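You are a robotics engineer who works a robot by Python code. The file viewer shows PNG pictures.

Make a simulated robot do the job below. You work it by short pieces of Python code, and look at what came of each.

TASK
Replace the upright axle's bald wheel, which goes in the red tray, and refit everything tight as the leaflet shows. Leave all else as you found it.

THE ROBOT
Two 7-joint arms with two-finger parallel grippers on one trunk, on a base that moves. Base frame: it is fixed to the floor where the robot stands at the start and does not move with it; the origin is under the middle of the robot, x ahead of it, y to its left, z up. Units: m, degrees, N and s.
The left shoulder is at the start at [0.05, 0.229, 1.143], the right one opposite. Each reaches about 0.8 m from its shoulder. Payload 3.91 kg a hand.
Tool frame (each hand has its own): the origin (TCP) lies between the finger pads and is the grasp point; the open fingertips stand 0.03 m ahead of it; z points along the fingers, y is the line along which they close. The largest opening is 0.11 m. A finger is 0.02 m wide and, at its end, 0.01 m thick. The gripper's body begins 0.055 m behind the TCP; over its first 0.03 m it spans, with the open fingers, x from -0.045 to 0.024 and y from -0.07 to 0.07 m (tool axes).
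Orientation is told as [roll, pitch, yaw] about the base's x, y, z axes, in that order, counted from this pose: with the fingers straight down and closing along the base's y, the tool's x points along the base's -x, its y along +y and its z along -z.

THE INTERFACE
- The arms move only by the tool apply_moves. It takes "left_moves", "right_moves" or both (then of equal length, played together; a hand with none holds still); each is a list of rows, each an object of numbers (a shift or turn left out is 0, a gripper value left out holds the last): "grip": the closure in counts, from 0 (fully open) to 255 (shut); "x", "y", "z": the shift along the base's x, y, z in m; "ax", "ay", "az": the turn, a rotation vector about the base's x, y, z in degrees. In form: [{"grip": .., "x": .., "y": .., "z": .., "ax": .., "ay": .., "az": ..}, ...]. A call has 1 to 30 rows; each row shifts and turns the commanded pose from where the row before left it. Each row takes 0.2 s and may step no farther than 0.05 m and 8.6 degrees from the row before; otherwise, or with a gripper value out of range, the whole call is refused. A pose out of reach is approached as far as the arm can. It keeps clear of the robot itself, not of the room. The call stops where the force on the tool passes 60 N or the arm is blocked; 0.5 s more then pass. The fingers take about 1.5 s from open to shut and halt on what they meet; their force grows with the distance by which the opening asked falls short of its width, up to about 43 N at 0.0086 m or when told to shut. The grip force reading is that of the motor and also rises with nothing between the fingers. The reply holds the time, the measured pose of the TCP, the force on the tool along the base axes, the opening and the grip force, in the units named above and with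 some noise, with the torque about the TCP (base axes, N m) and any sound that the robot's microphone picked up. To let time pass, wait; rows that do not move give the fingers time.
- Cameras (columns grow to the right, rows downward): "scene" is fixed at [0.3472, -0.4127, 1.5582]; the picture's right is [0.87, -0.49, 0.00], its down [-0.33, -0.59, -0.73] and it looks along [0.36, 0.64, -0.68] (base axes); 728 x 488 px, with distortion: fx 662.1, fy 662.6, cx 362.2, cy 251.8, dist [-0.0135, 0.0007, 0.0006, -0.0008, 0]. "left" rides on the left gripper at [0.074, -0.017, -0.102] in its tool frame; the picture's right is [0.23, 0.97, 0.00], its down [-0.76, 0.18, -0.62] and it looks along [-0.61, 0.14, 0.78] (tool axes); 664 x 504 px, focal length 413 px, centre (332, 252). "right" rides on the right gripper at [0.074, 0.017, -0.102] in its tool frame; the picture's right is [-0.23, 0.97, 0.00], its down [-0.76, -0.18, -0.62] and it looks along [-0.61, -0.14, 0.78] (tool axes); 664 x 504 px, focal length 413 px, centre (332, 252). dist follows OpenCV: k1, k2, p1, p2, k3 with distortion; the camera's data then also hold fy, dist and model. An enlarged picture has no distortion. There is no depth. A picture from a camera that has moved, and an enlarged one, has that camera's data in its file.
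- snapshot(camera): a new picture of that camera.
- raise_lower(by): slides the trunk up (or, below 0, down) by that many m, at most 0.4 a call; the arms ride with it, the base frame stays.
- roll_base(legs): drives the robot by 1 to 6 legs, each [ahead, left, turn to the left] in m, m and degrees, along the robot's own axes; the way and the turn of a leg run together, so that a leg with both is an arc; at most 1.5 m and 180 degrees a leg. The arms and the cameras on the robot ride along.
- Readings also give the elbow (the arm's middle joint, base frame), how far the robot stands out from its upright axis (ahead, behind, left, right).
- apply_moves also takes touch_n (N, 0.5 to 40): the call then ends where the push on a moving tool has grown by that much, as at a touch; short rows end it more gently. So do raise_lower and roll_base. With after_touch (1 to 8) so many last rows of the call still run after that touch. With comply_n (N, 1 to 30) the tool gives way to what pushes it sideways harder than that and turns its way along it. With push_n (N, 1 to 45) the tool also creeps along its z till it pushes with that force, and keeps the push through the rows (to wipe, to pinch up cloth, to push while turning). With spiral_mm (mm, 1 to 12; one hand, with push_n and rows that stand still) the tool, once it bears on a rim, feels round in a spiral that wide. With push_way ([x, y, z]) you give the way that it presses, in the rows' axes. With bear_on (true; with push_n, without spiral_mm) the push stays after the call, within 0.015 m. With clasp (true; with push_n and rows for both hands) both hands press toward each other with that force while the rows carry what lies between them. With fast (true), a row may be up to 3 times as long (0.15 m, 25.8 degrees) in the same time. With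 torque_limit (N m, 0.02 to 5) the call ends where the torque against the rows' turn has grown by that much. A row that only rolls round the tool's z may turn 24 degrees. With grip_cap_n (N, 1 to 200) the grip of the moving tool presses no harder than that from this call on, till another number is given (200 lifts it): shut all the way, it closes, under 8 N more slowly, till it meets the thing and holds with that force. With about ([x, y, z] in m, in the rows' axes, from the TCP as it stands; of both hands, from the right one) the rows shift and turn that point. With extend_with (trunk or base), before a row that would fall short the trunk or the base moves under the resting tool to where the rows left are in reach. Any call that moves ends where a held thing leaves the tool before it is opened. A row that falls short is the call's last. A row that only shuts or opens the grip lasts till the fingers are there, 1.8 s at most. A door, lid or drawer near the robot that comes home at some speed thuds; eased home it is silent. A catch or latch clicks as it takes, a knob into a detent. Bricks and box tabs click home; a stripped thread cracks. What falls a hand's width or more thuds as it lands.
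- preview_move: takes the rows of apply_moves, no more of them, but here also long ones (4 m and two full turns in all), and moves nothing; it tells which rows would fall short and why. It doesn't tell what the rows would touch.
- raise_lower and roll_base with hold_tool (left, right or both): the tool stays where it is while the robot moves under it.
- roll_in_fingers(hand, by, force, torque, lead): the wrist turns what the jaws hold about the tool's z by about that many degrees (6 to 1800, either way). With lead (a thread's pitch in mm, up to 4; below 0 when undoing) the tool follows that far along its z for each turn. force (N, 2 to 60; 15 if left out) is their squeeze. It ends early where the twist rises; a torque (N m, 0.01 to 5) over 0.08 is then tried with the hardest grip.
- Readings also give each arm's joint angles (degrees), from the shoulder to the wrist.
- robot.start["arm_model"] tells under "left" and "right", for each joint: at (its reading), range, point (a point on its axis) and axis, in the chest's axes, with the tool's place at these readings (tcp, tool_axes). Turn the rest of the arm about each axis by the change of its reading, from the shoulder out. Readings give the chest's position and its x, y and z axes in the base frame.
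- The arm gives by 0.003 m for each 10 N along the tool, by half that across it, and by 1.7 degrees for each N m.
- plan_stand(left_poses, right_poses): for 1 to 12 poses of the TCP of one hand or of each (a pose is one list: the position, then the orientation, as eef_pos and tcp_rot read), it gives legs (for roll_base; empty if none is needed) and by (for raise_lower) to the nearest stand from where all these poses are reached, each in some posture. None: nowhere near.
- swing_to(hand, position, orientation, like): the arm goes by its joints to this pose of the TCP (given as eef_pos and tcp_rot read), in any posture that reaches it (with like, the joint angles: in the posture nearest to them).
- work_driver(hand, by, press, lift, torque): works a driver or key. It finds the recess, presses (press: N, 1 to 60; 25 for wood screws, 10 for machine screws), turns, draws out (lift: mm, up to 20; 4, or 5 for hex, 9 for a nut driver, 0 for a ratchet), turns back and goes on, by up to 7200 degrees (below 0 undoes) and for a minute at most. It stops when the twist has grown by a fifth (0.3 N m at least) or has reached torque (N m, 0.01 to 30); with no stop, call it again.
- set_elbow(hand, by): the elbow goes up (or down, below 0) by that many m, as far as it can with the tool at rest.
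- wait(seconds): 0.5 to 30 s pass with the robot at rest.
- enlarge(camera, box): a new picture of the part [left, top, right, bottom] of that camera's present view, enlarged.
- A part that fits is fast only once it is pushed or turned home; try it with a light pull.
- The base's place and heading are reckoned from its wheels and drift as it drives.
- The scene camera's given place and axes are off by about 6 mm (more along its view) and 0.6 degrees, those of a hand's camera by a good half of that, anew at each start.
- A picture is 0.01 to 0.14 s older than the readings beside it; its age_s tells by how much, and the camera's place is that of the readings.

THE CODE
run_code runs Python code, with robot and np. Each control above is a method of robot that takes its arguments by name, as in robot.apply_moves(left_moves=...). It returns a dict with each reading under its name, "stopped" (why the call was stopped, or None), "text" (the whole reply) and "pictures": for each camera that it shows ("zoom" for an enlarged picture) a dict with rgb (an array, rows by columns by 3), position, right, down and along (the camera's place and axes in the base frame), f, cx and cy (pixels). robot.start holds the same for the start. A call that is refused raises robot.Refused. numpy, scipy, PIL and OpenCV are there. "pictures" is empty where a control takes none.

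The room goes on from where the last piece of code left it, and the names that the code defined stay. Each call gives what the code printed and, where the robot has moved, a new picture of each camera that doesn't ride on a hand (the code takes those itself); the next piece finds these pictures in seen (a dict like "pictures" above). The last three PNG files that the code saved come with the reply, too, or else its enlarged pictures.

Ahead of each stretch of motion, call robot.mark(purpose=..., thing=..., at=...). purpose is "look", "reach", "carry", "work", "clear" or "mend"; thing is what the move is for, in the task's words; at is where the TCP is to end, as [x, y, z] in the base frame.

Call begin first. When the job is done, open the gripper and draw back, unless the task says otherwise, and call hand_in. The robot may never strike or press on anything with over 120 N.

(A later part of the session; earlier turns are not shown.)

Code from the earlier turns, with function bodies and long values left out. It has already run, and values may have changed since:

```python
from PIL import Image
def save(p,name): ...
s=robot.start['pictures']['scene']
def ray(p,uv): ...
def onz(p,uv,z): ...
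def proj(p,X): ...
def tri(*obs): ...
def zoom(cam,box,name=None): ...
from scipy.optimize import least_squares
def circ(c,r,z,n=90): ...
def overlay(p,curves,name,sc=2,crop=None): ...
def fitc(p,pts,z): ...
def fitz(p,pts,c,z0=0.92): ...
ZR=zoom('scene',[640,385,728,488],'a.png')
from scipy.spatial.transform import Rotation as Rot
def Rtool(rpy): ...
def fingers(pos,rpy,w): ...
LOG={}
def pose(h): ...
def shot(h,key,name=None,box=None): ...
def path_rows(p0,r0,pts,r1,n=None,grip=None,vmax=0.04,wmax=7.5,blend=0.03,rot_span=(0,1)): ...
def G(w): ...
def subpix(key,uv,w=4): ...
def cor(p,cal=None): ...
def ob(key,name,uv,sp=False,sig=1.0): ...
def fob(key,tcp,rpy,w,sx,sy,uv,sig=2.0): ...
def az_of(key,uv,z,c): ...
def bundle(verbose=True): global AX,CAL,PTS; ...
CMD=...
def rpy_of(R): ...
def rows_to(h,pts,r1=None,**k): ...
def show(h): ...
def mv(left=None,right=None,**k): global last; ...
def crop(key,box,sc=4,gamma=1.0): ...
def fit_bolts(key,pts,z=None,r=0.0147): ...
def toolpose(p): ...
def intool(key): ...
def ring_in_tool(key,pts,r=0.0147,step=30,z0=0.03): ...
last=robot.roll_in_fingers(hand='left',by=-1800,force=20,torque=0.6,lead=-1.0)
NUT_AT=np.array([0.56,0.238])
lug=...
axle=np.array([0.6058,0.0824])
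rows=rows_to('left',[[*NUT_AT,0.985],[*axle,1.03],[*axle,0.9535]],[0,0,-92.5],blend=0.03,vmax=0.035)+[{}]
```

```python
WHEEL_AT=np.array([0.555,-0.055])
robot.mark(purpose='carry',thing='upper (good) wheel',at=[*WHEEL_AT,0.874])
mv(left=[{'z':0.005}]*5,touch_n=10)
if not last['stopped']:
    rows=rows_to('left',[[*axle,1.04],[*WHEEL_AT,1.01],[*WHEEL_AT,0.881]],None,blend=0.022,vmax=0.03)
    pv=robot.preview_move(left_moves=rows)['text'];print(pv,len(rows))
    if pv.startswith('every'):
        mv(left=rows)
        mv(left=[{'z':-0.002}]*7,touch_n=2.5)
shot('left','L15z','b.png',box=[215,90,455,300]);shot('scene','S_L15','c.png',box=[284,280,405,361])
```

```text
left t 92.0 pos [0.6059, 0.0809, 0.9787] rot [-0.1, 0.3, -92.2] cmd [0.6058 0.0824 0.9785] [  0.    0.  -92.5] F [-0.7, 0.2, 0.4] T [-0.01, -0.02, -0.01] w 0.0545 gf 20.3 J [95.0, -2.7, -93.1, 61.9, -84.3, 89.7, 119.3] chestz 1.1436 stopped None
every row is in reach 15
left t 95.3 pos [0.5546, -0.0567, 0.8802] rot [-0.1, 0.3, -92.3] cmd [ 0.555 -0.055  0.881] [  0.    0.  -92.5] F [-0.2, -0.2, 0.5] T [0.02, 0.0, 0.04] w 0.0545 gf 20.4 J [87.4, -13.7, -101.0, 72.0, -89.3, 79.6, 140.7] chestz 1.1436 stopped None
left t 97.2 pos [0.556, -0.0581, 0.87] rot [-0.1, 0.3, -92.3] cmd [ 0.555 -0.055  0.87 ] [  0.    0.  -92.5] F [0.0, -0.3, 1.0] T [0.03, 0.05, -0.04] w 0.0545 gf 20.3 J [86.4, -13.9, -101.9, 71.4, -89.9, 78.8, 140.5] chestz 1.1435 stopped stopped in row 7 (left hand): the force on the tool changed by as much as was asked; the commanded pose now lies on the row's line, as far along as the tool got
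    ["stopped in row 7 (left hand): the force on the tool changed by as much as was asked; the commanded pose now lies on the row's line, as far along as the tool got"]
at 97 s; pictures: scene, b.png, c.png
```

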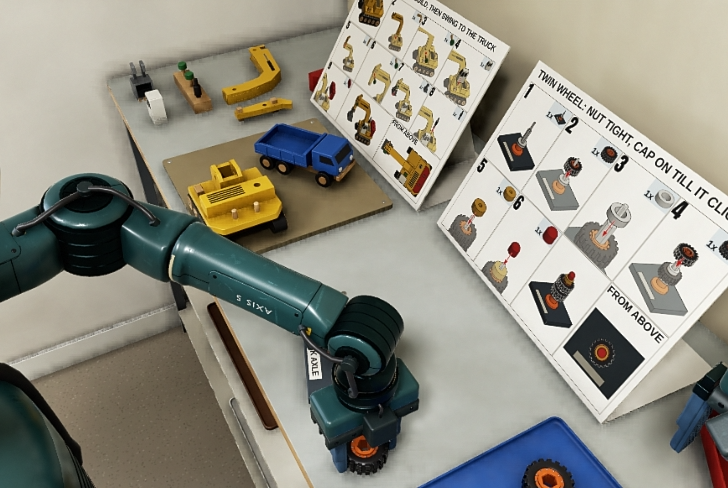

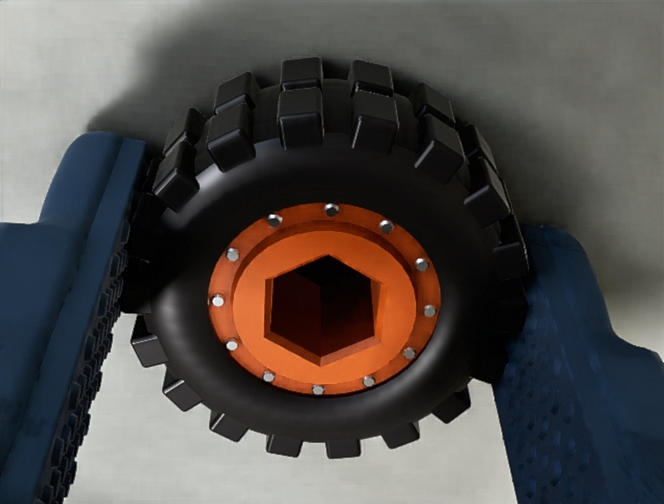

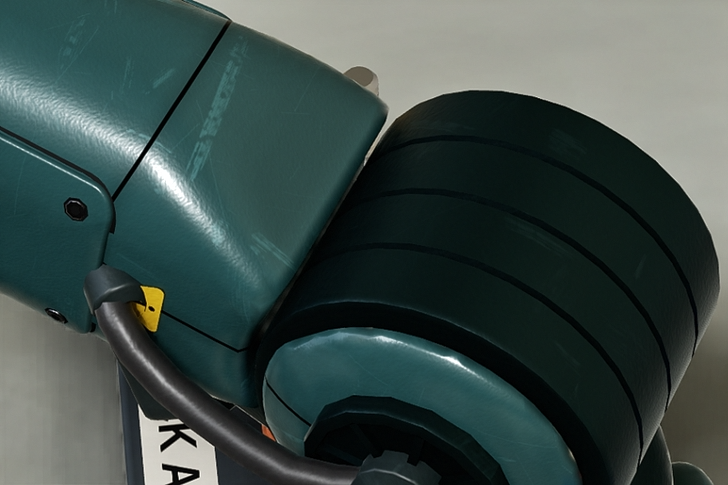

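```python
WHEEL_PUT=CMD['left'][0].copy()
robot.mark(purpose='clear',thing='upper (good) wheel',at=[*WHEEL_AT,0.93])
mv(left=[{'grip':G(0.074)}])
shot('left','L16z','a.png',box=[215,90,455,300])
robot.mark(purpose='reach',thing='spacer on the axle',at=[*axle,0.946])
rows=rows_to('left',[[*WHEEL_AT,1.0],[*axle,1.03],[*axle,0.985]],None,blend=0.03,vmax=0.035)+[{}]
for w in rows[5:-1]: w['grip']=G(0.046)
mv(left=rows)
shot('left','L17z','b.png',box=[215,30,455,240]);shot('scene','S_L17','c.png',box=[284,280,405,361])
```

```text
left t 98.0 pos [0.556, -0.0581, 0.87] rot [-0.1, 0.3, -92.3] cmd [ 0.555 -0.055  0.87 ] [  0.    0.  -92.5] F [0.8, 0.4, -0.4] T [0.0, -0.03, 0.01] w 0.0735 gf 0.0 J [86.4, -13.9, -101.9, 71.4, -89.9, 78.8, 140.5] chestz 1.1436 stopped None
    ['left_mean force: [-0.15, -0.02, -0.09]', 'right_mean force: [0.31, 0.07, -0.04]']
left t 100.7 pos [0.6039, 0.0818, 0.9851] rot [-0.4, 0.0, -92.4] cmd [0.6058 0.0824 0.985 ] [  0.    0.  -92.5] F [0.6, 0.2, 0.7] T [0.0, 0.01, 0.02] w 0.0454 gf 0.2 J [96.0, -2.7, -93.1, 61.6, -83.1, 90.2, 118.9] chestz 1.1436 stopped None
at 101 s; pictures: scene, a.png, b.png, c.png
```

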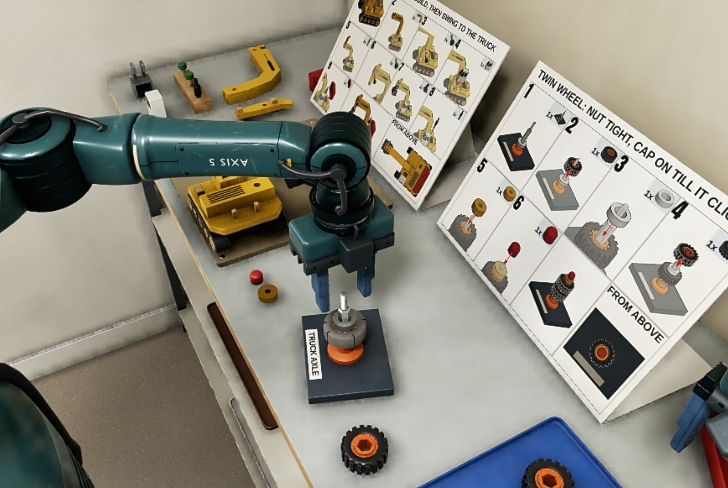

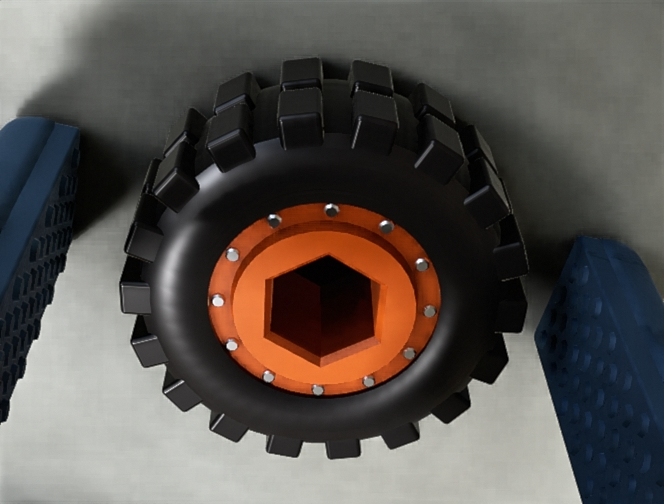

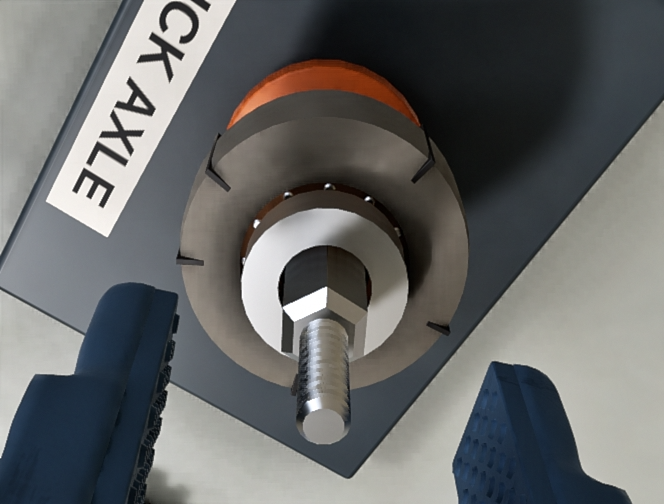

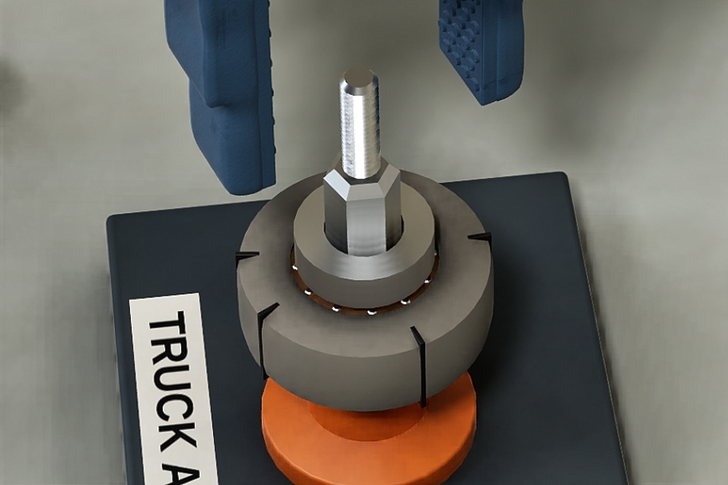

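```python
A=cor(LOG['S_L17']);c1=AX[:2]
print('spacer top',fitz(A,[(294,229),(305,258),(335,276),(365,280),(400,272),(425,253),(434,226),(420,195),(308,197)],c1,0.922))
print('spacer bot',fitz(A,[(297,265),(310,287),(338,304),(368,308),(402,299),(426,279)],c1,0.915))
print('bald top',fitz(A,[(238,262),(255,309),(300,343),(365,357),(420,346),(470,311),(493,255),(470,205),(262,208)],c1,0.91))
print('bald bot',fitz(A,[(264,370),(310,402),(365,412),(422,402),(470,366)],c1,0.895))
print('hex shoulder',fitz(A,[(323,179),(346,201),(385,198),(400,172)],c1,0.938),[az_of('S_L17',uv,0.9365,c1) for uv in [(323,179),(346,201),(385,198),(400,172)]])
print('hex top',fitz(A,[(334,169),(350,185),(377,183),(388,164)],c1,0.94))
def axle_in_tool(key,uv,ztcp=None):
    z=(LOG[key]['tcp'][2] if ztcp is None else ztcp)-0.966
    return onz(intool(key),uv,z)
def tcp_from(key,obs,rpy=None):
    C=intool(key);R=Rtool(LOG[key]['rpy'] if rpy is None else rpy)
    def f(x):
        Rr=Rot.from_rotvec(x[3:]).as_matrix()@R
        return np.r_[np.concatenate([proj(C,Rr.T@(np.array(X)-x[:3]))[0]-uv for X,uv in obs]),x[3:]/0.004,(x[2]-LOG[key]['tcp'][2])/0.001]
    s_=least_squares(f,np.r_[LOG[key]['tcp'],0,0,0],x_scale=0.001)
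    return s_.x[:3],np.round(rpy_of(Rot.from_rotvec(s_.x[3:]).as_matrix()@R),2),round(np.abs(s_.fun).max(),1)
STUD=np.array([*AX[:2],0.966])
print('L17',tcp_from('L17z',[(STUD,(322,426)),(PTS['LE1'],(46,201)),(PTS['LE2'],(107,237)),(PTS['FR'],(351,477))]),LOG['L17z']['tcp'])
print('L14',tcp_from('L14z',[(STUD,(322,429)),(PTS['LE1'],(8,111)),(PTS['LE2'],(69,147))]),LOG['L14z']['tcp'])
print('L8',tcp_from('L8z',[(STUD,(311,378)),(PTS['LE1'],(626,32))]),LOG['L8z']['tcp'])
print('L9',tcp_from('L9z',[(STUD,(315,377)),(PTS['LE1'],(618,103)),(PTS['LE2'],(572,51))]),LOG['L9z']['tcp'])
print(axle_in_tool('L17z',(322,426)),axle_in_tool('L14z',(322,429)))
print('spacer in tool',fitc(intool('L17z'),[(241,285),(262,233),(325,208),(385,231),(409,285),(390,338),(275,347)],0.985-0.922))
print('spacer bore',fitc(intool('L17z'),[(278,285),(290,257),(325,245),(358,257),(371,288),(283,305)],0.985-0.922))
```

```text
spacer top (array([0.9197, 0.0149]), np.float64(0.00023947400861938292))
spacer bot (array([0.9104, 0.0146]), np.float64(0.0002890140375345837))
bald top (array([0.9096, 0.0271]), np.float64(0.0005484340455344586))
bald bot (array([0.8901, 0.0263]), np.float64(0.0002767661429242223))
hex shoulder (array([0.9362, 0.0081]), np.float64(0.00016812554513083444)) [(np.float64(160.7), np.float64(0.0081)), (np.float64(218.4), np.float64(0.0082)), (np.float64(276.5), np.float64(0.0085)), (np.float64(332.9), np.float64(0.0081))]
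hex top (array([0.9387, 0.0057]), np.float64(7.015306145925337e-05))
L17 (array([0.6051, 0.0837, 0.986 ]), array([ -0.68,   0.22, -92.71]), np.float64(1.3)) [0.6039 0.0818 0.9851]
L14 (array([0.6051, 0.0841, 0.9541]), array([  0.05,   0.25, -92.2 ]), np.float64(5.3)) [0.6057 0.0809 0.953 ]
L8 (array([0.6047, 0.0848, 0.975 ]), array([-0.04,  0.12, 84.51]), np.float64(1.1)) [0.6055 0.0828 0.9757]
L9 (array([0.6049, 0.0845, 0.9759]), array([-0.15,  0.05, 97.22]), np.float64(1.0)) [0.6055 0.0828 0.9762]
[-0.0001 -0.0002  0.0191] [ 0.     -0.0004 -0.013 ]
spacer in tool (array([0.0006, 0.0006, 0.0148]), np.float64(0.00029228928702740124))
spacer bore (array([0.0008, 0.0004, 0.0082]), np.float64(0.00019780772291683874))
at 101 s; pictures: none, as the robot has not moved
```

```python
robot.mark(purpose='reach',thing='spacer on the axle',at=[*axle,0.943])
mv(left=rows_to('left',[0.6060,0.0826,0.9428],None,n=5)+[{}])
shot('left','L18z','a.png',box=[215,90,455,330])
mv(left=[{'grip':255},{},{}],grip_cap_n=22)
shot('left','L19z','b.png',box=[215,90,455,330]);shot('scene','S_L19','c.png',box=[284,280,405,361])
SP_ON=[CMD['left'][0].copy(),CMD['left'][1].copy()]
```

```text
left t 102.2 pos [0.6042, 0.083, 0.9434] rot [-0.4, 0.0, -92.4] cmd [0.606  0.0826 0.9428] [  0.    0.  -92.5] F [0.0, -0.5, 0.2] T [0.0, 0.02, 0.0] w 0.0454 gf 0.1 J [92.1, -2.9, -95.5, 61.7, -85.5, 86.4, 119.2] chestz 1.1436 stopped None
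left t 103.8 pos [0.6043, 0.083, 0.9432] rot [-0.4, 0.0, -92.4] cmd [0.606  0.0826 0.9428] [  0.    0.  -92.5] F [-0.1, 0.2, 0.0] T [0.02, -0.04, -0.03] w 0.0287 gf 20.1 J [92.0, -2.9, -95.5, 61.7, -85.5, 86.3, 119.1] chestz 1.1436 stopped None
    ['left_mean force: [0.13, -0.1, -0.09]', 'right_mean force: [0.2, 0.15, -0.05]']
at 104 s; pictures: scene, a.png, b.png, c.png
```

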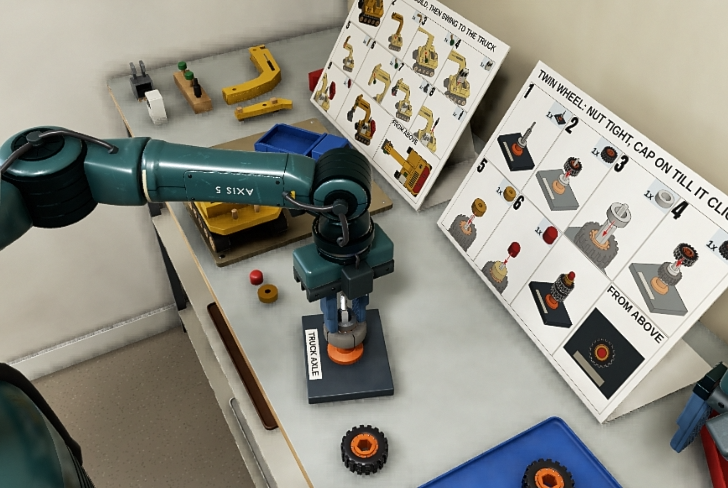

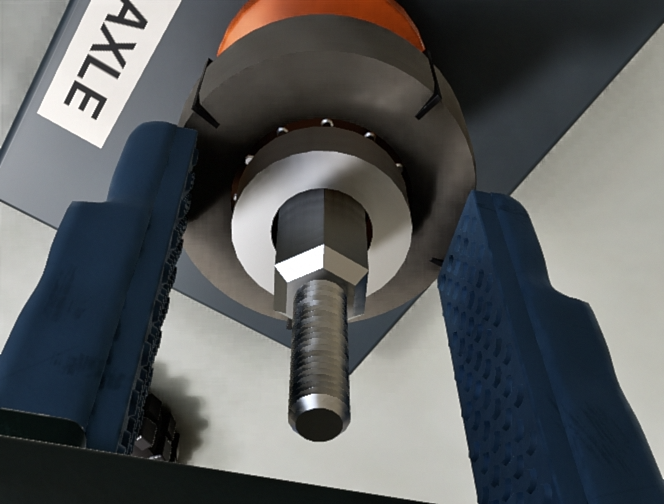

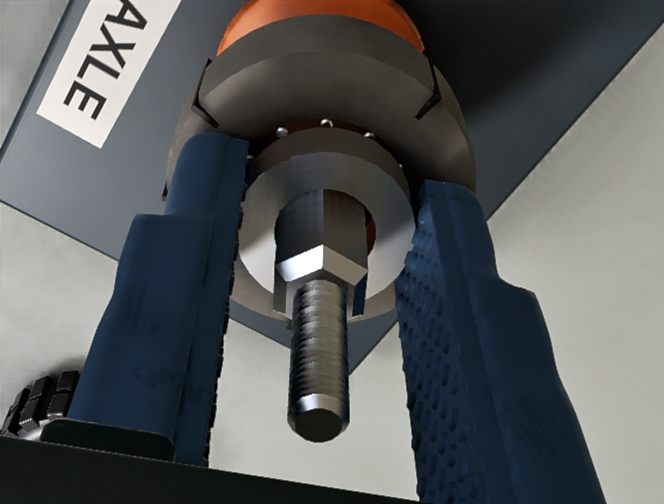

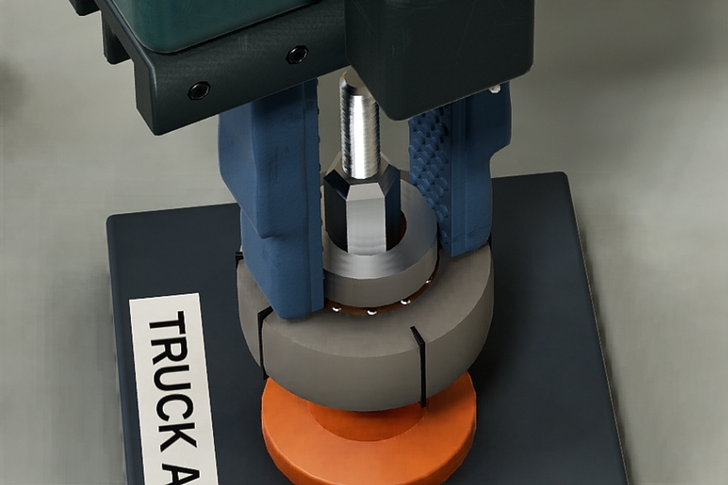

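```python
LPARK=np.array([0.53,0.33,1.045])
robot.mark(purpose='carry',thing='spacer',at=list(LPARK))
mv(left=[{'z':0.005}]*7,touch_n=10)
if not last['stopped']:
    p=CMD['left'][0]
    lr=rows_to('left',[[p[0],p[1],1.04],LPARK],None,blend=0.022,n=13)+[{}]*10
    rr=[{}]*3+rows_to('right',[[0.6055,0.083,1.05],[0.6055,0.083,1.012]],[0,0,-92.5],n=19,blend=0.035,grip=G(0.076))+[{}]
    pv=robot.preview_move(left_moves=lr,right_moves=rr)['text'];print(pv)
    if pv.startswith('every'):
        robot.mark(purpose='reach',thing='bald wheel (the other hand holds the spacer aside)',at=[0.6055,0.083,0.922])
        mv(lr,rr)
shot('left','L20z','a.png',box=[215,90,455,330]);shot('right','R3','b.png');shot('scene','S_R3','c.png',box=[284,255,405,365])
```

```text
left t 105.6 pos [0.6059, 0.0824, 0.9786] rot [-0.4, 0.0, -92.4] cmd [0.606  0.0826 0.9778] [  0.    0.  -92.5] F [0.8, -0.8, 0.5] T [0.0, -0.03, -0.04] w 0.0287 gf 20.4 J [95.3, -2.8, -93.5, 61.6, -83.5, 89.5, 119.0] chestz 1.1436 stopped None
every row is in reach
left t 110.4 pos [0.5293, 0.3294, 1.0454] rot [-0.4, 0.0, -92.4] cmd [0.53  0.33  1.045] [  0.    0.  -92.5] F [0.7, 0.3, -1.1] T [-0.03, 0.01, -0.02] w 0.0287 gf 20.2 J [100.7, 26.6, -91.3, 64.6, -82.9, 97.6, 93.1] chestz 1.1421 stopped None
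right t 110.4 pos [0.6055, 0.0847, 1.0124] rot [0.2, 0.0, -92.6] cmd [0.6055 0.083  1.012 ] [  0.    0.  -92.5] F [1.1, 0.6, -0.1] T [0.01, -0.01, -0.03] w 0.0761 gf 0.1 J [92.7, 20.1, -83.2, 81.7, -88.9, 98.1, 7.2] chestz 1.1421 stopped None
at 110 s; pictures: scene, a.png, b.png, c.png
```

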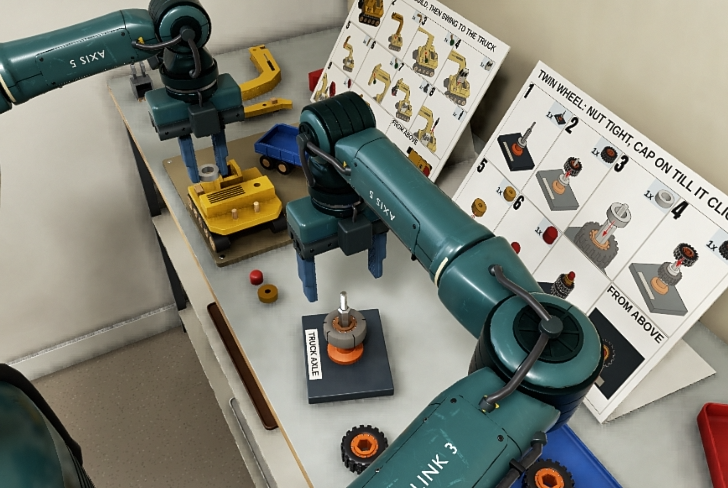

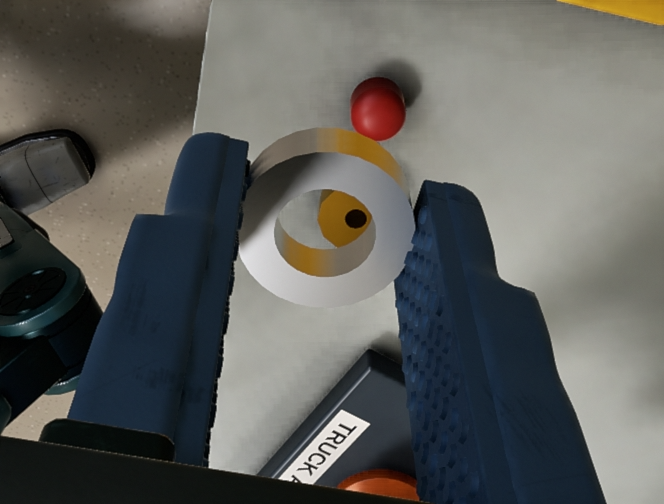

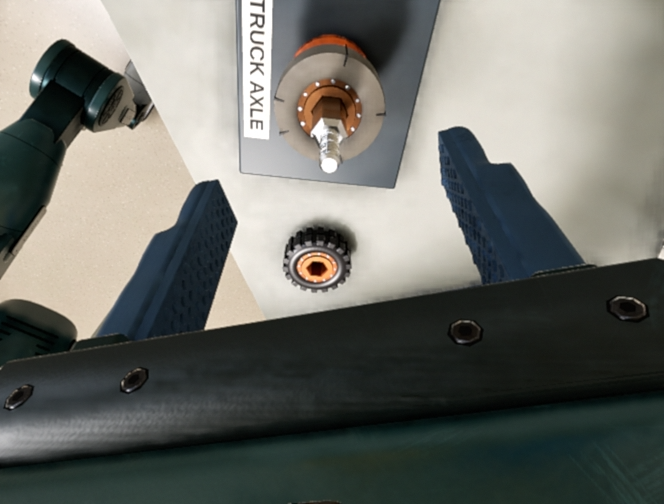

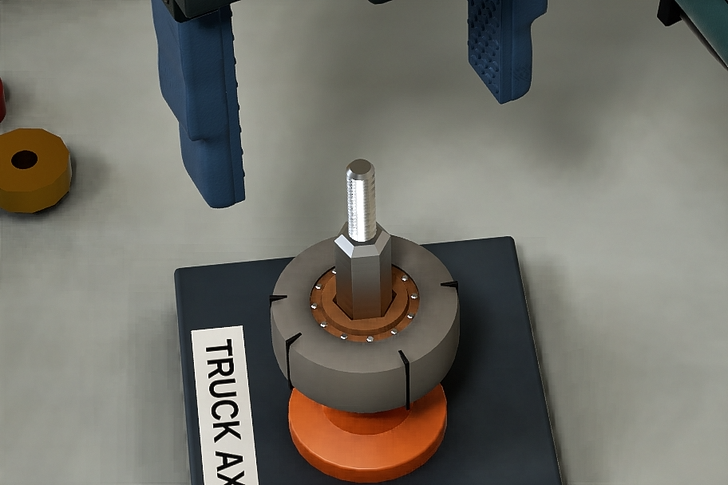

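```python
p=shot('right','R3z','a.png',box=[190,0,470,240])
overlay(cor(LOG['S_R3']),fingers(*pose('right'),0.076),'b.png',sc=2,crop=[130,0,580,260])
overlay(cor(p),fingers(*pose('right'),0.076)+[circ(AX[:2],0.003,0.966),circ(AX[:2],0.0147,0.908),np.array([PTS[k] for k in ('LT1','LE1','LE2','LT2')])],'c.png',sc=2)
```

```text
at 110 s; pictures: a.png, b.png, c.png
```

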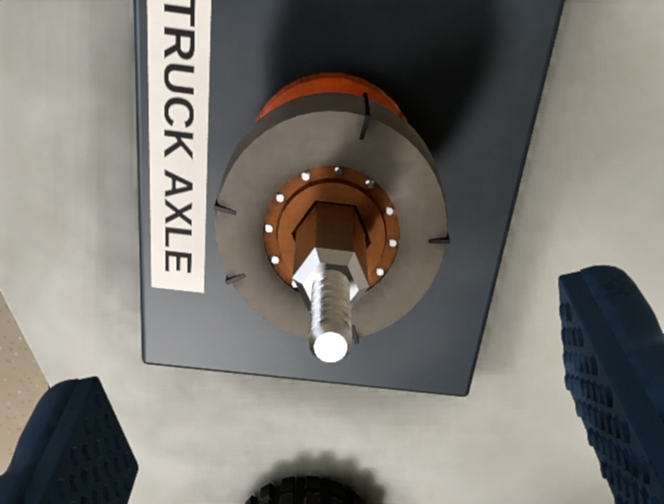

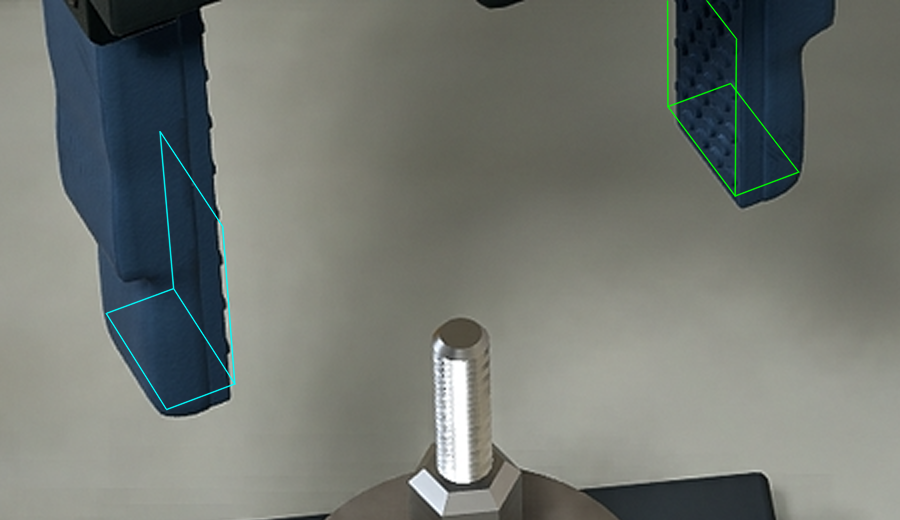

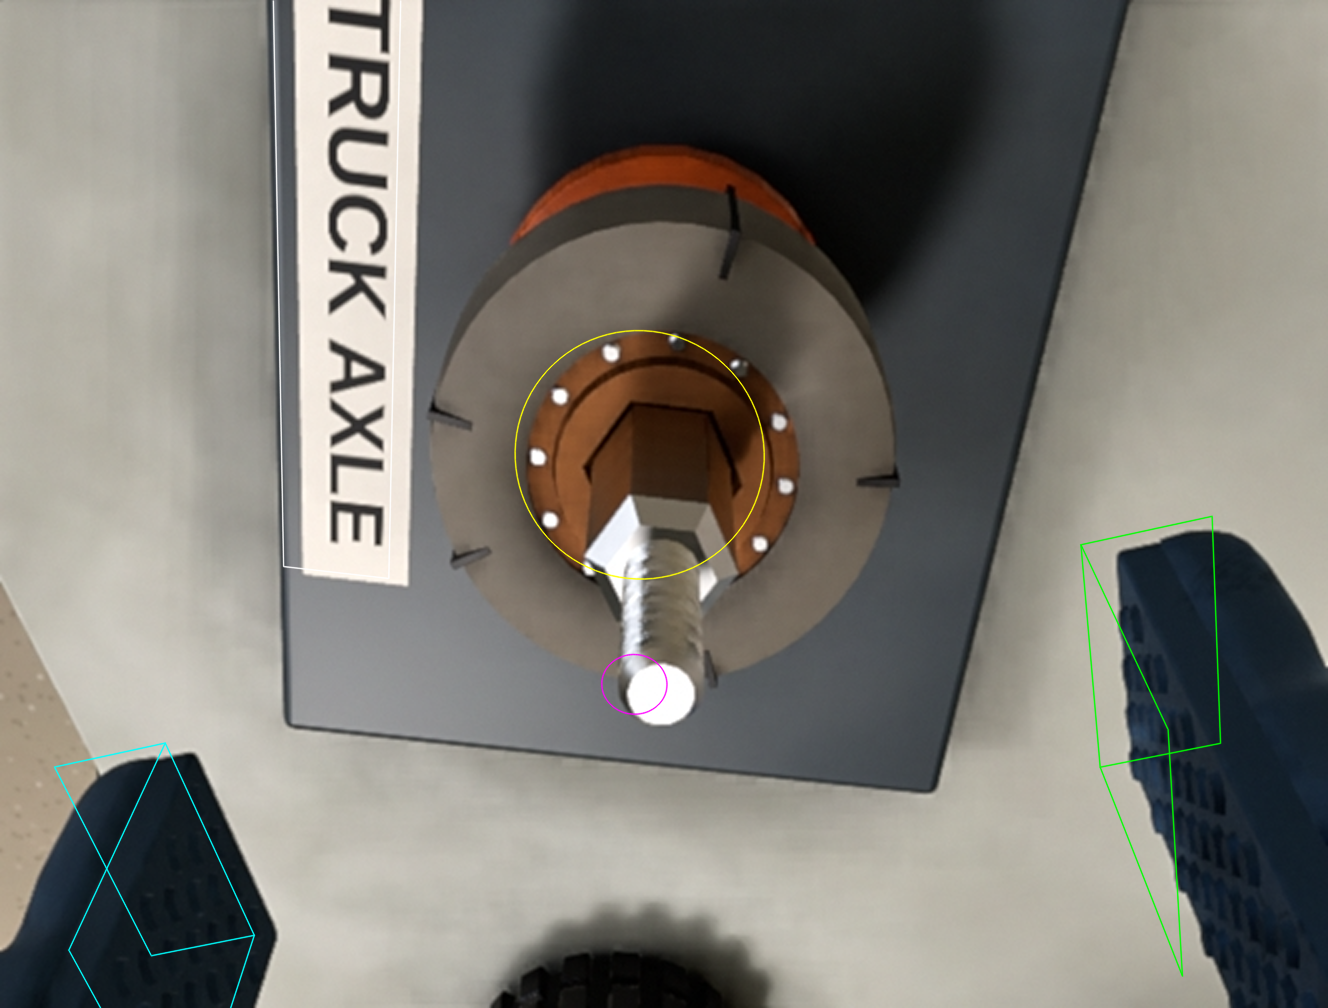

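```python
axleR=np.array([0.6050,0.0824])
robot.mark(purpose='reach',thing='bald wheel',at=[*axleR,0.9235])
mv(right=rows_to('right',[*axleR,0.9238],None,n=6)+[{}])
shot('right','R4z','a.png',box=[200,60,470,320])
mv(right=[{'grip':255},{},{}],grip_cap_n=22)
shot('right','R5z','b.png',box=[200,60,470,320]);shot('scene','S_R5','c.png',box=[284,280,405,361]);shot('right','R5')
BALD_ON=[CMD['right'][0].copy(),CMD['right'][1].copy()]
```

```text
right t 112.1 pos [0.6053, 0.0814, 0.9234] rot [0.2, 0.0, -92.6] cmd [0.605  0.0824 0.9238] [  0.    0.  -92.5] F [0.1, 0.0, 0.3] T [0.01, 0.0, -0.04] w 0.0761 gf 0.1 J [84.7, 21.0, -87.7, 83.1, -95.3, 90.0, 7.4] chestz 1.1421 stopped None
right t 113.9 pos [0.6055, 0.0813, 0.9232] rot [0.3, -0.1, -92.6] cmd [0.605  0.0824 0.9238] [  0.    0.  -92.5] F [0.1, -0.2, 0.7] T [0.02, -0.01, 0.02] w 0.0547 gf 20.6 J [84.7, 21.0, -87.7, 83.1, -95.3, 89.9, 7.6] chestz 1.1421 stopped None
    ['left_mean force: [0.11, 0.14, 0.08]', 'right_mean force: [-0.04, 0.04, -0.03]']
at 114 s; pictures: scene, a.png, b.png, c.png
```

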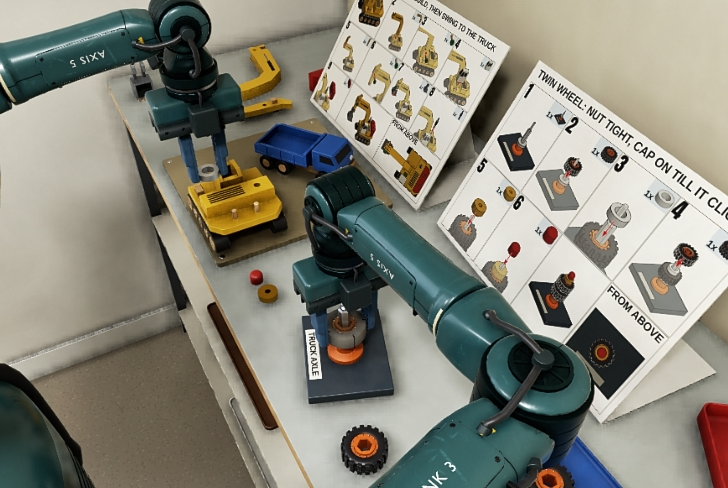

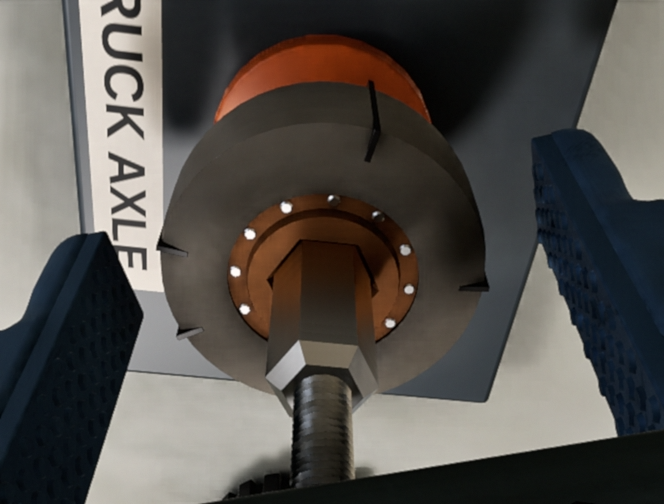

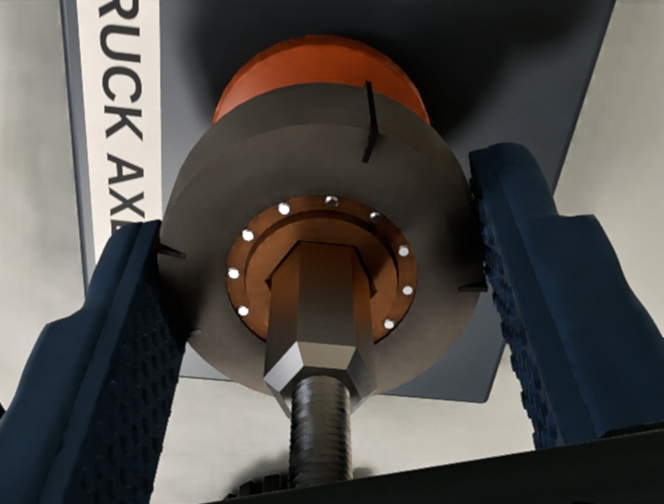

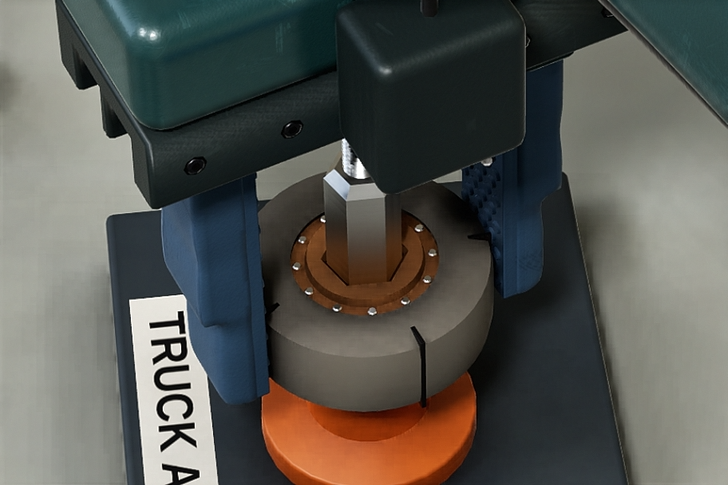

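```python
LOG['ZR']=dict(ZR,cam='scene')
print([onz(cor(LOG['R2']),uv,0.864) for uv in [(351,180),(489,257),(284,273)]],onz(cor(LOG['R2']),(349,168),0.839))
print([onz(cor(LOG['ZR']),uv,0.864) for uv in [(541,100),(635,484),(570,85),(728,101)]],[onz(cor(LOG['ZR']),uv,0.839) for uv in [(510,155),(590,484)]])
print('leaflet',[onz(cor(dict(s,cam='scene')),uv,0.839) for uv in [(601,422),(716,373)]])
for tgt,rot in [([0.905,-0.335,0.878],[0,0,-40]),([0.915,-0.335,0.878],[0,0,-40]),([0.90,-0.335,0.878],[0,0,-40])]:
    print(tgt,robot.preview_move(right_moves=rows_to('right',[[*axleR,1.04],[0.76,-0.27,1.0],[tgt[0],tgt[1],0.95],tgt],rot))['text'])
robot.mark(purpose='carry',thing='bald wheel',at=[0.91,-0.335,0.878])
mv(right=[{'z':0.005}]*11,touch_n=10)
shot('right','R6z','b.png',box=[200,60,470,320]);shot('scene','S_R6','c.png',box=[284,262,405,343]);shot('right','R6')
```

```text
[array([ 0.8427, -0.3452,  0.864 ]), array([ 0.9491, -0.2161,  0.864 ]), array([ 0.9414, -0.4258,  0.864 ])] [ 0.8439 -0.3461  0.839 ]
[array([ 0.9392, -0.2213,  0.864 ]), array([ 0.8701, -0.3044,  0.864 ]), array([ 0.9496, -0.222 ,  0.864 ]), array([ 0.9811, -0.246 ,  0.864 ])] [array([ 0.9392, -0.2218,  0.839 ]), array([ 0.8796, -0.2949,  0.839 ])]
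leaflet [array([ 0.8309, -0.1652,  0.839 ]), array([ 1.0177, -0.1877,  0.839 ])]
[0.905, -0.335, 0.878] every row is in reach
[0.915, -0.335, 0.878] every row is in reach
[0.9, -0.335, 0.878] every row is in reach
right t 116.5 pos [0.6053, 0.0832, 0.9792] rot [0.3, -0.1, -92.6] cmd [0.605  0.0824 0.9788] [  0.    0.  -92.5] F [0.1, -0.3, -0.8] T [0.0, 0.02, 0.02] w 0.0547 gf 20.7 J [90.8, 20.7, -86.0, 82.8, -90.2, 94.4, 7.6] chestz 1.1413 stopped None
at 117 s; pictures: scene, b.png, c.png
```

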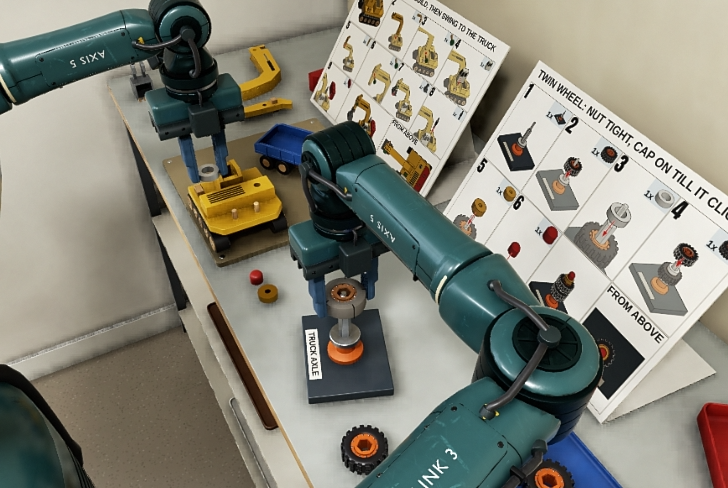

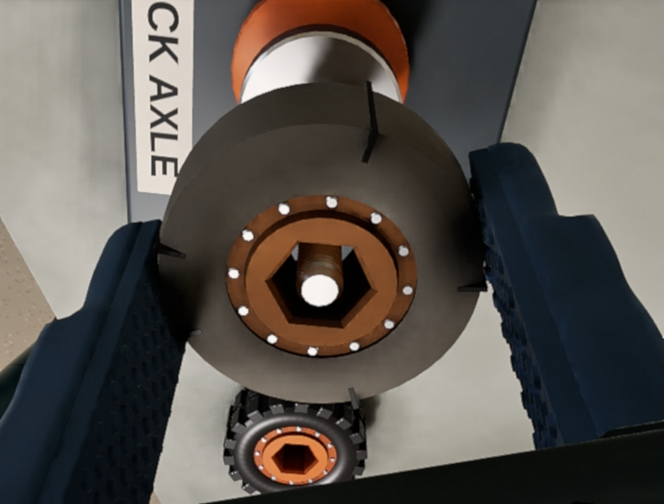

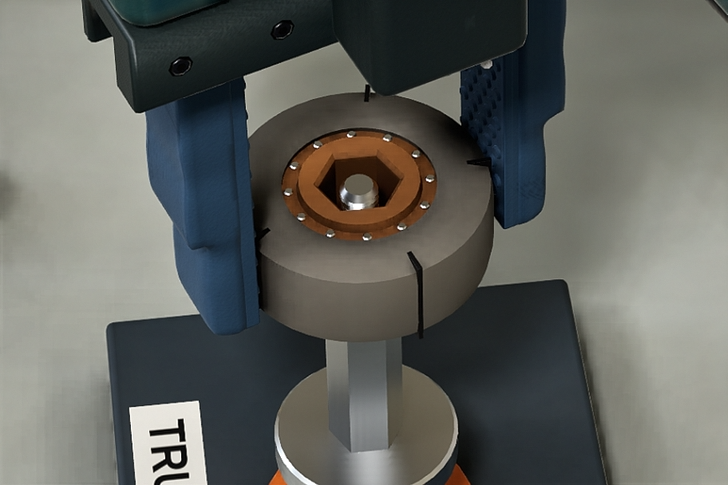

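```python
RED_AT=np.array([0.910,-0.330])
robot.mark(purpose='carry',thing='bald wheel to the red tray',at=[*RED_AT,0.879])
rows=rows_to('right',[[*axleR,1.045],[0.73,-0.27,1.0],[*RED_AT,0.955],[*RED_AT,0.915]],[0,0,-40],blend=0.03,vmax=0.04,rot_span=(0.2,0.9))
pv=robot.preview_move(right_moves=rows)['text'];print(pv,len(rows))
if pv.startswith('every'): mv(right=rows)
shot('right','R7','b.png');shot('scene','S_R7','c.png',box=[284,280,405,361]);shot('scene','S_W','a.png',box=[490,407,611,488])
```

```text
every row is in reach 23
right t 121.4 pos [0.9117, -0.3305, 0.9149] rot [0.1, -0.1, -40.4] cmd [ 0.91  -0.33   0.915] [  0.   0. -40.] F [0.3, -0.3, 0.1] T [0.0, -0.02, -0.01] w 0.0547 gf 21.1 J [83.1, 49.4, -81.6, 28.5, -94.9, 87.4, -127.8] chestz 1.1427 stopped None
at 121 s; pictures: scene, b.png, c.png, a.png
```

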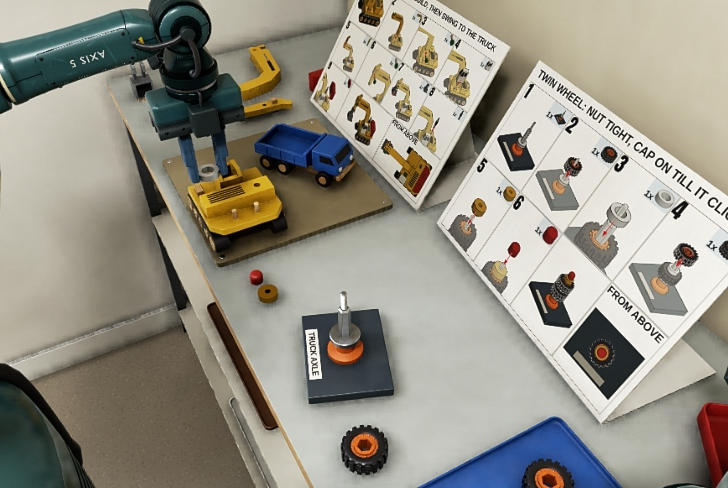

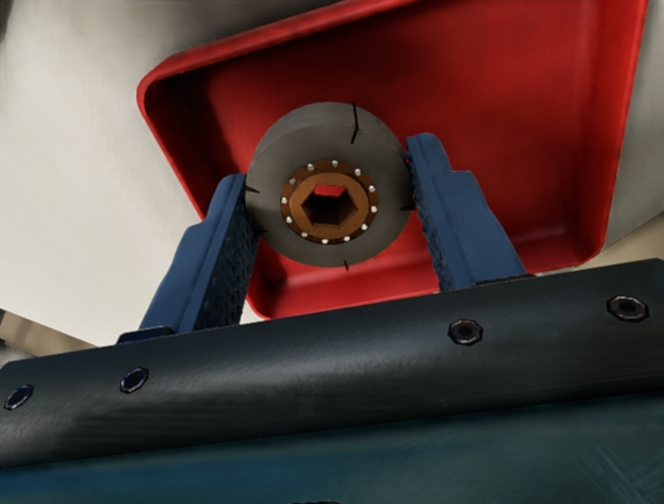

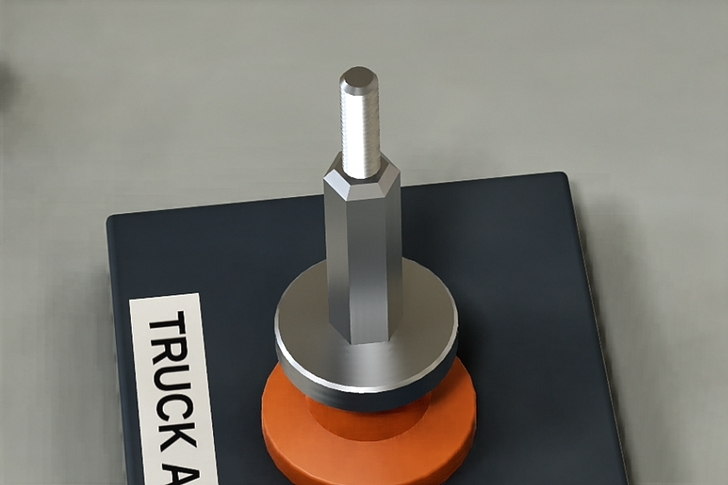

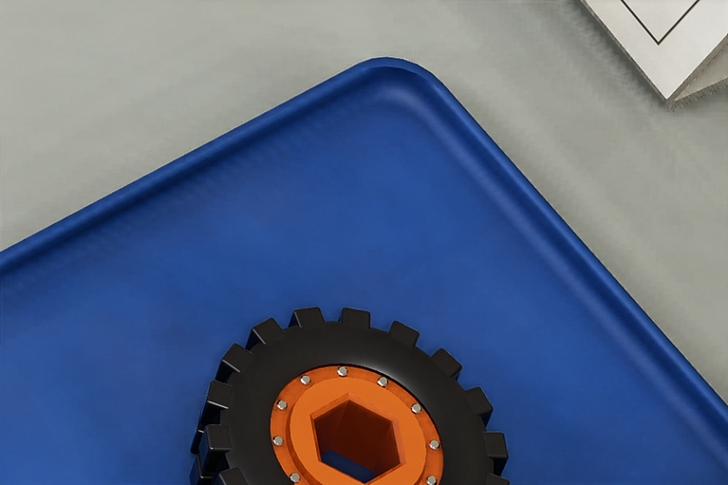

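```python
C=intool('R7')
print('inner rim in tool',[onz(C,uv,0.915-0.864) for uv in [(160,80),(300,36),(410,3),(145,100),(203,218),(604,245),(645,10)]])
C=cor(LOG['ZW'])
bw=[(325,479),(284,444),(263,399),(268,357),(297,326),(341,315),(390,328),(431,360),(453,404),(449,448),(421,481)]
def ring_world(key,pts,z0,r=0.0147,step=30):
    C=cor(LOG[key]);P=np.array([onz(C,uv,z0) for uv in pts]);c=fitc(C,pts,z0)[0]
    d=P[0,:2]-c[:2];d2=P[1,:2]-c[:2];a0=np.arctan2(d[1],d[0]);sg=np.sign(d[0]*d2[1]-d[1]*d2[0])
    def f(x):
        t=x[2]+sg*np.radians(step)*np.arange(len(pts))
        return (proj(C,np.stack([x[0]+x[3]*np.cos(t),x[1]+x[3]*np.sin(t),np.full(len(t),z0)],1))-np.array(pts)).ravel()
    s_=least_squares(f,[c[0],c[1],a0,r],x_scale=[.001,.001,.05,.001]);return s_.x[:2],round(np.degrees(s_.x[2])%step,1),round(s_.x[3],5),round(np.abs(s_.fun).max(),1)
print(ring_world('ZW',bw,0.859))
print(ring_world('ZW',[(303,368),(349,343),(406,370),(419,428),(373,453),(315,423)],0.861,0.009,60))
print('axle hex',ring_world('S_R7',[(334,169),(350,185),(377,183),(388,164)],0.9387,0.0057,60))
print('flange',fitz(cor(LOG['S_R7']),[(277,320),(290,355),(325,381),(366,388),(410,380),(443,355),(456,320),(435,278),(298,280)],AX[:2],0.889))
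bb=[(243,311),(234,273),(247,235),(284,209),(332,203),(376,218),(403,251),(407,290),(389,324),(355,346),(313,351),(271,339)]
print('bald in tool',ring_in_tool('R6z',bb,z0=0.015),axle_in_tool('R6z',(319,290)))
```

```text
inner rim in tool [array([ 0.0412, -0.051 ,  0.051 ]), array([0.0435, 0.0009, 0.051 ]), array([0.0447, 0.0374, 0.051 ]), array([ 0.0361, -0.0596,  0.051 ]), array([-0.0165, -0.0606,  0.051 ]), array([-0.0728,  0.1141,  0.051 ]), array([0.0257, 0.1104, 0.051 ])]
(array([ 0.7113, -0.1989]), np.float64(28.5), np.float64(0.01465), np.float64(0.9))
(array([ 0.7111, -0.1991]), np.float64(58.9), np.float64(0.00924), np.float64(2.0))
axle hex (array([0.6049, 0.0831]), np.float64(36.8), np.float64(0.00568), np.float64(0.3))
flange (array([0.8892, 0.0192]), np.float64(0.00033108928604692195))
bald in tool (array([-0.0001,  0.0007,  0.014 ]), np.float64(19.6), np.float64(1.1)) [-0.0011  0.0001  0.0132]
at 121 s; pictures: none, as the robot has not moved
```

```python
robot.mark(purpose='carry',thing='bald wheel to the red tray',at=[*RED_AT,0.875])
mv(right=[{'z':-0.005}]*6+[{'z':-0.002}]*9,touch_n=2.5)
shot('right','R8','b.png')
```

```text
right t 124.6 pos [0.9101, -0.3302, 0.8752] rot [0.1, -0.1, -40.5] cmd [ 0.91   -0.33    0.8752] [  0.   0. -40.] F [0.0, 0.6, 0.6] T [0.03, -0.03, 0.02] w 0.0547 gf 20.7 J [78.6, 47.6, -81.1, 25.3, -93.7, 83.2, -129.3] chestz 1.1426 stopped stopped in row 14 (right hand): the force on the tool changed by as much as was asked; the commanded pose now lies on the row's line, as far along as the tool got
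    ["stopped in row 14 (right hand): the force on the tool changed by as much as was asked; the commanded pose now lies on the row's line, as far along as the tool got"]
at 125 s; pictures: scene, b.png
```

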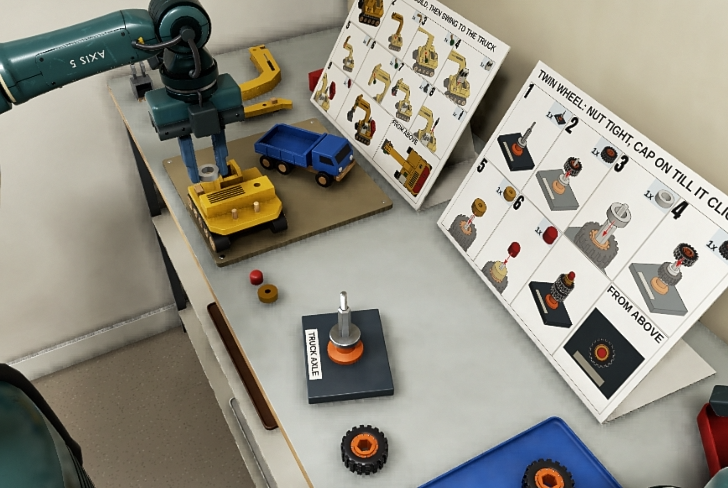

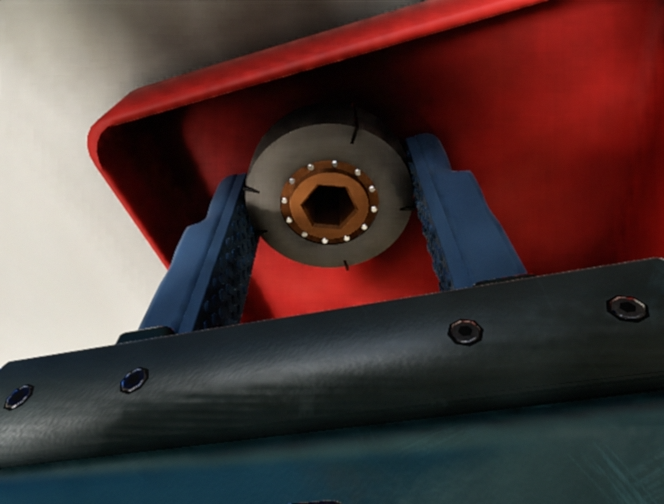

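```python
NEW_AT=np.array([0.7108,-0.1995])
robot.mark(purpose='clear',thing='bald wheel',at=[*RED_AT,0.93])
mv(right=[{'grip':G(0.069)}])
shot('right','R9','a.png')
robot.mark(purpose='reach',thing='new wheel in the blue tray',at=[*NEW_AT,0.875])
rows=rows_to('right',[[*RED_AT,0.945],[*NEW_AT,0.945],[*NEW_AT,0.90]],[0,0,-71],blend=0.025,vmax=0.033,rot_span=(0.25,0.9))
for w in rows[5:]: w['grip']=G(0.076)
pv=robot.preview_move(right_moves=rows)['text'];print(pv,len(rows))
if pv.startswith('every'): mv(right=rows+[{}])
shot('right','R10z','b.png',box=[200,60,470,320])
```

```text
right t 125.2 pos [0.91, -0.3302, 0.8751] rot [0.1, -0.1, -40.5] cmd [ 0.91   -0.33    0.8752] [  0.   0. -40.] F [-0.5, 0.0, 0.4] T [0.0, 0.03, 0.01] w 0.0696 gf 0.0 J [78.6, 47.6, -81.1, 25.3, -93.7, 83.1, -129.3] chestz 1.1427 stopped None
    ['left_mean force: [-0.16, 0.09, 0.05]', 'right_mean force: [0.01, -0.22, 0.34]']
every row is in reach 14
right t 128.4 pos [0.7121, -0.2009, 0.8992] rot [0.1, 0.2, -71.0] cmd [ 0.7108 -0.1995  0.9   ] [  0.   0. -71.] F [0.0, 1.1, -0.3] T [0.02, -0.01, -0.01] w 0.0754 gf 0.2 J [74.9, 68.3, -80.8, 101.9, -96.3, 86.1, -42.8] chestz 1.1427 stopped None
at 128 s; pictures: scene, a.png, b.png
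```

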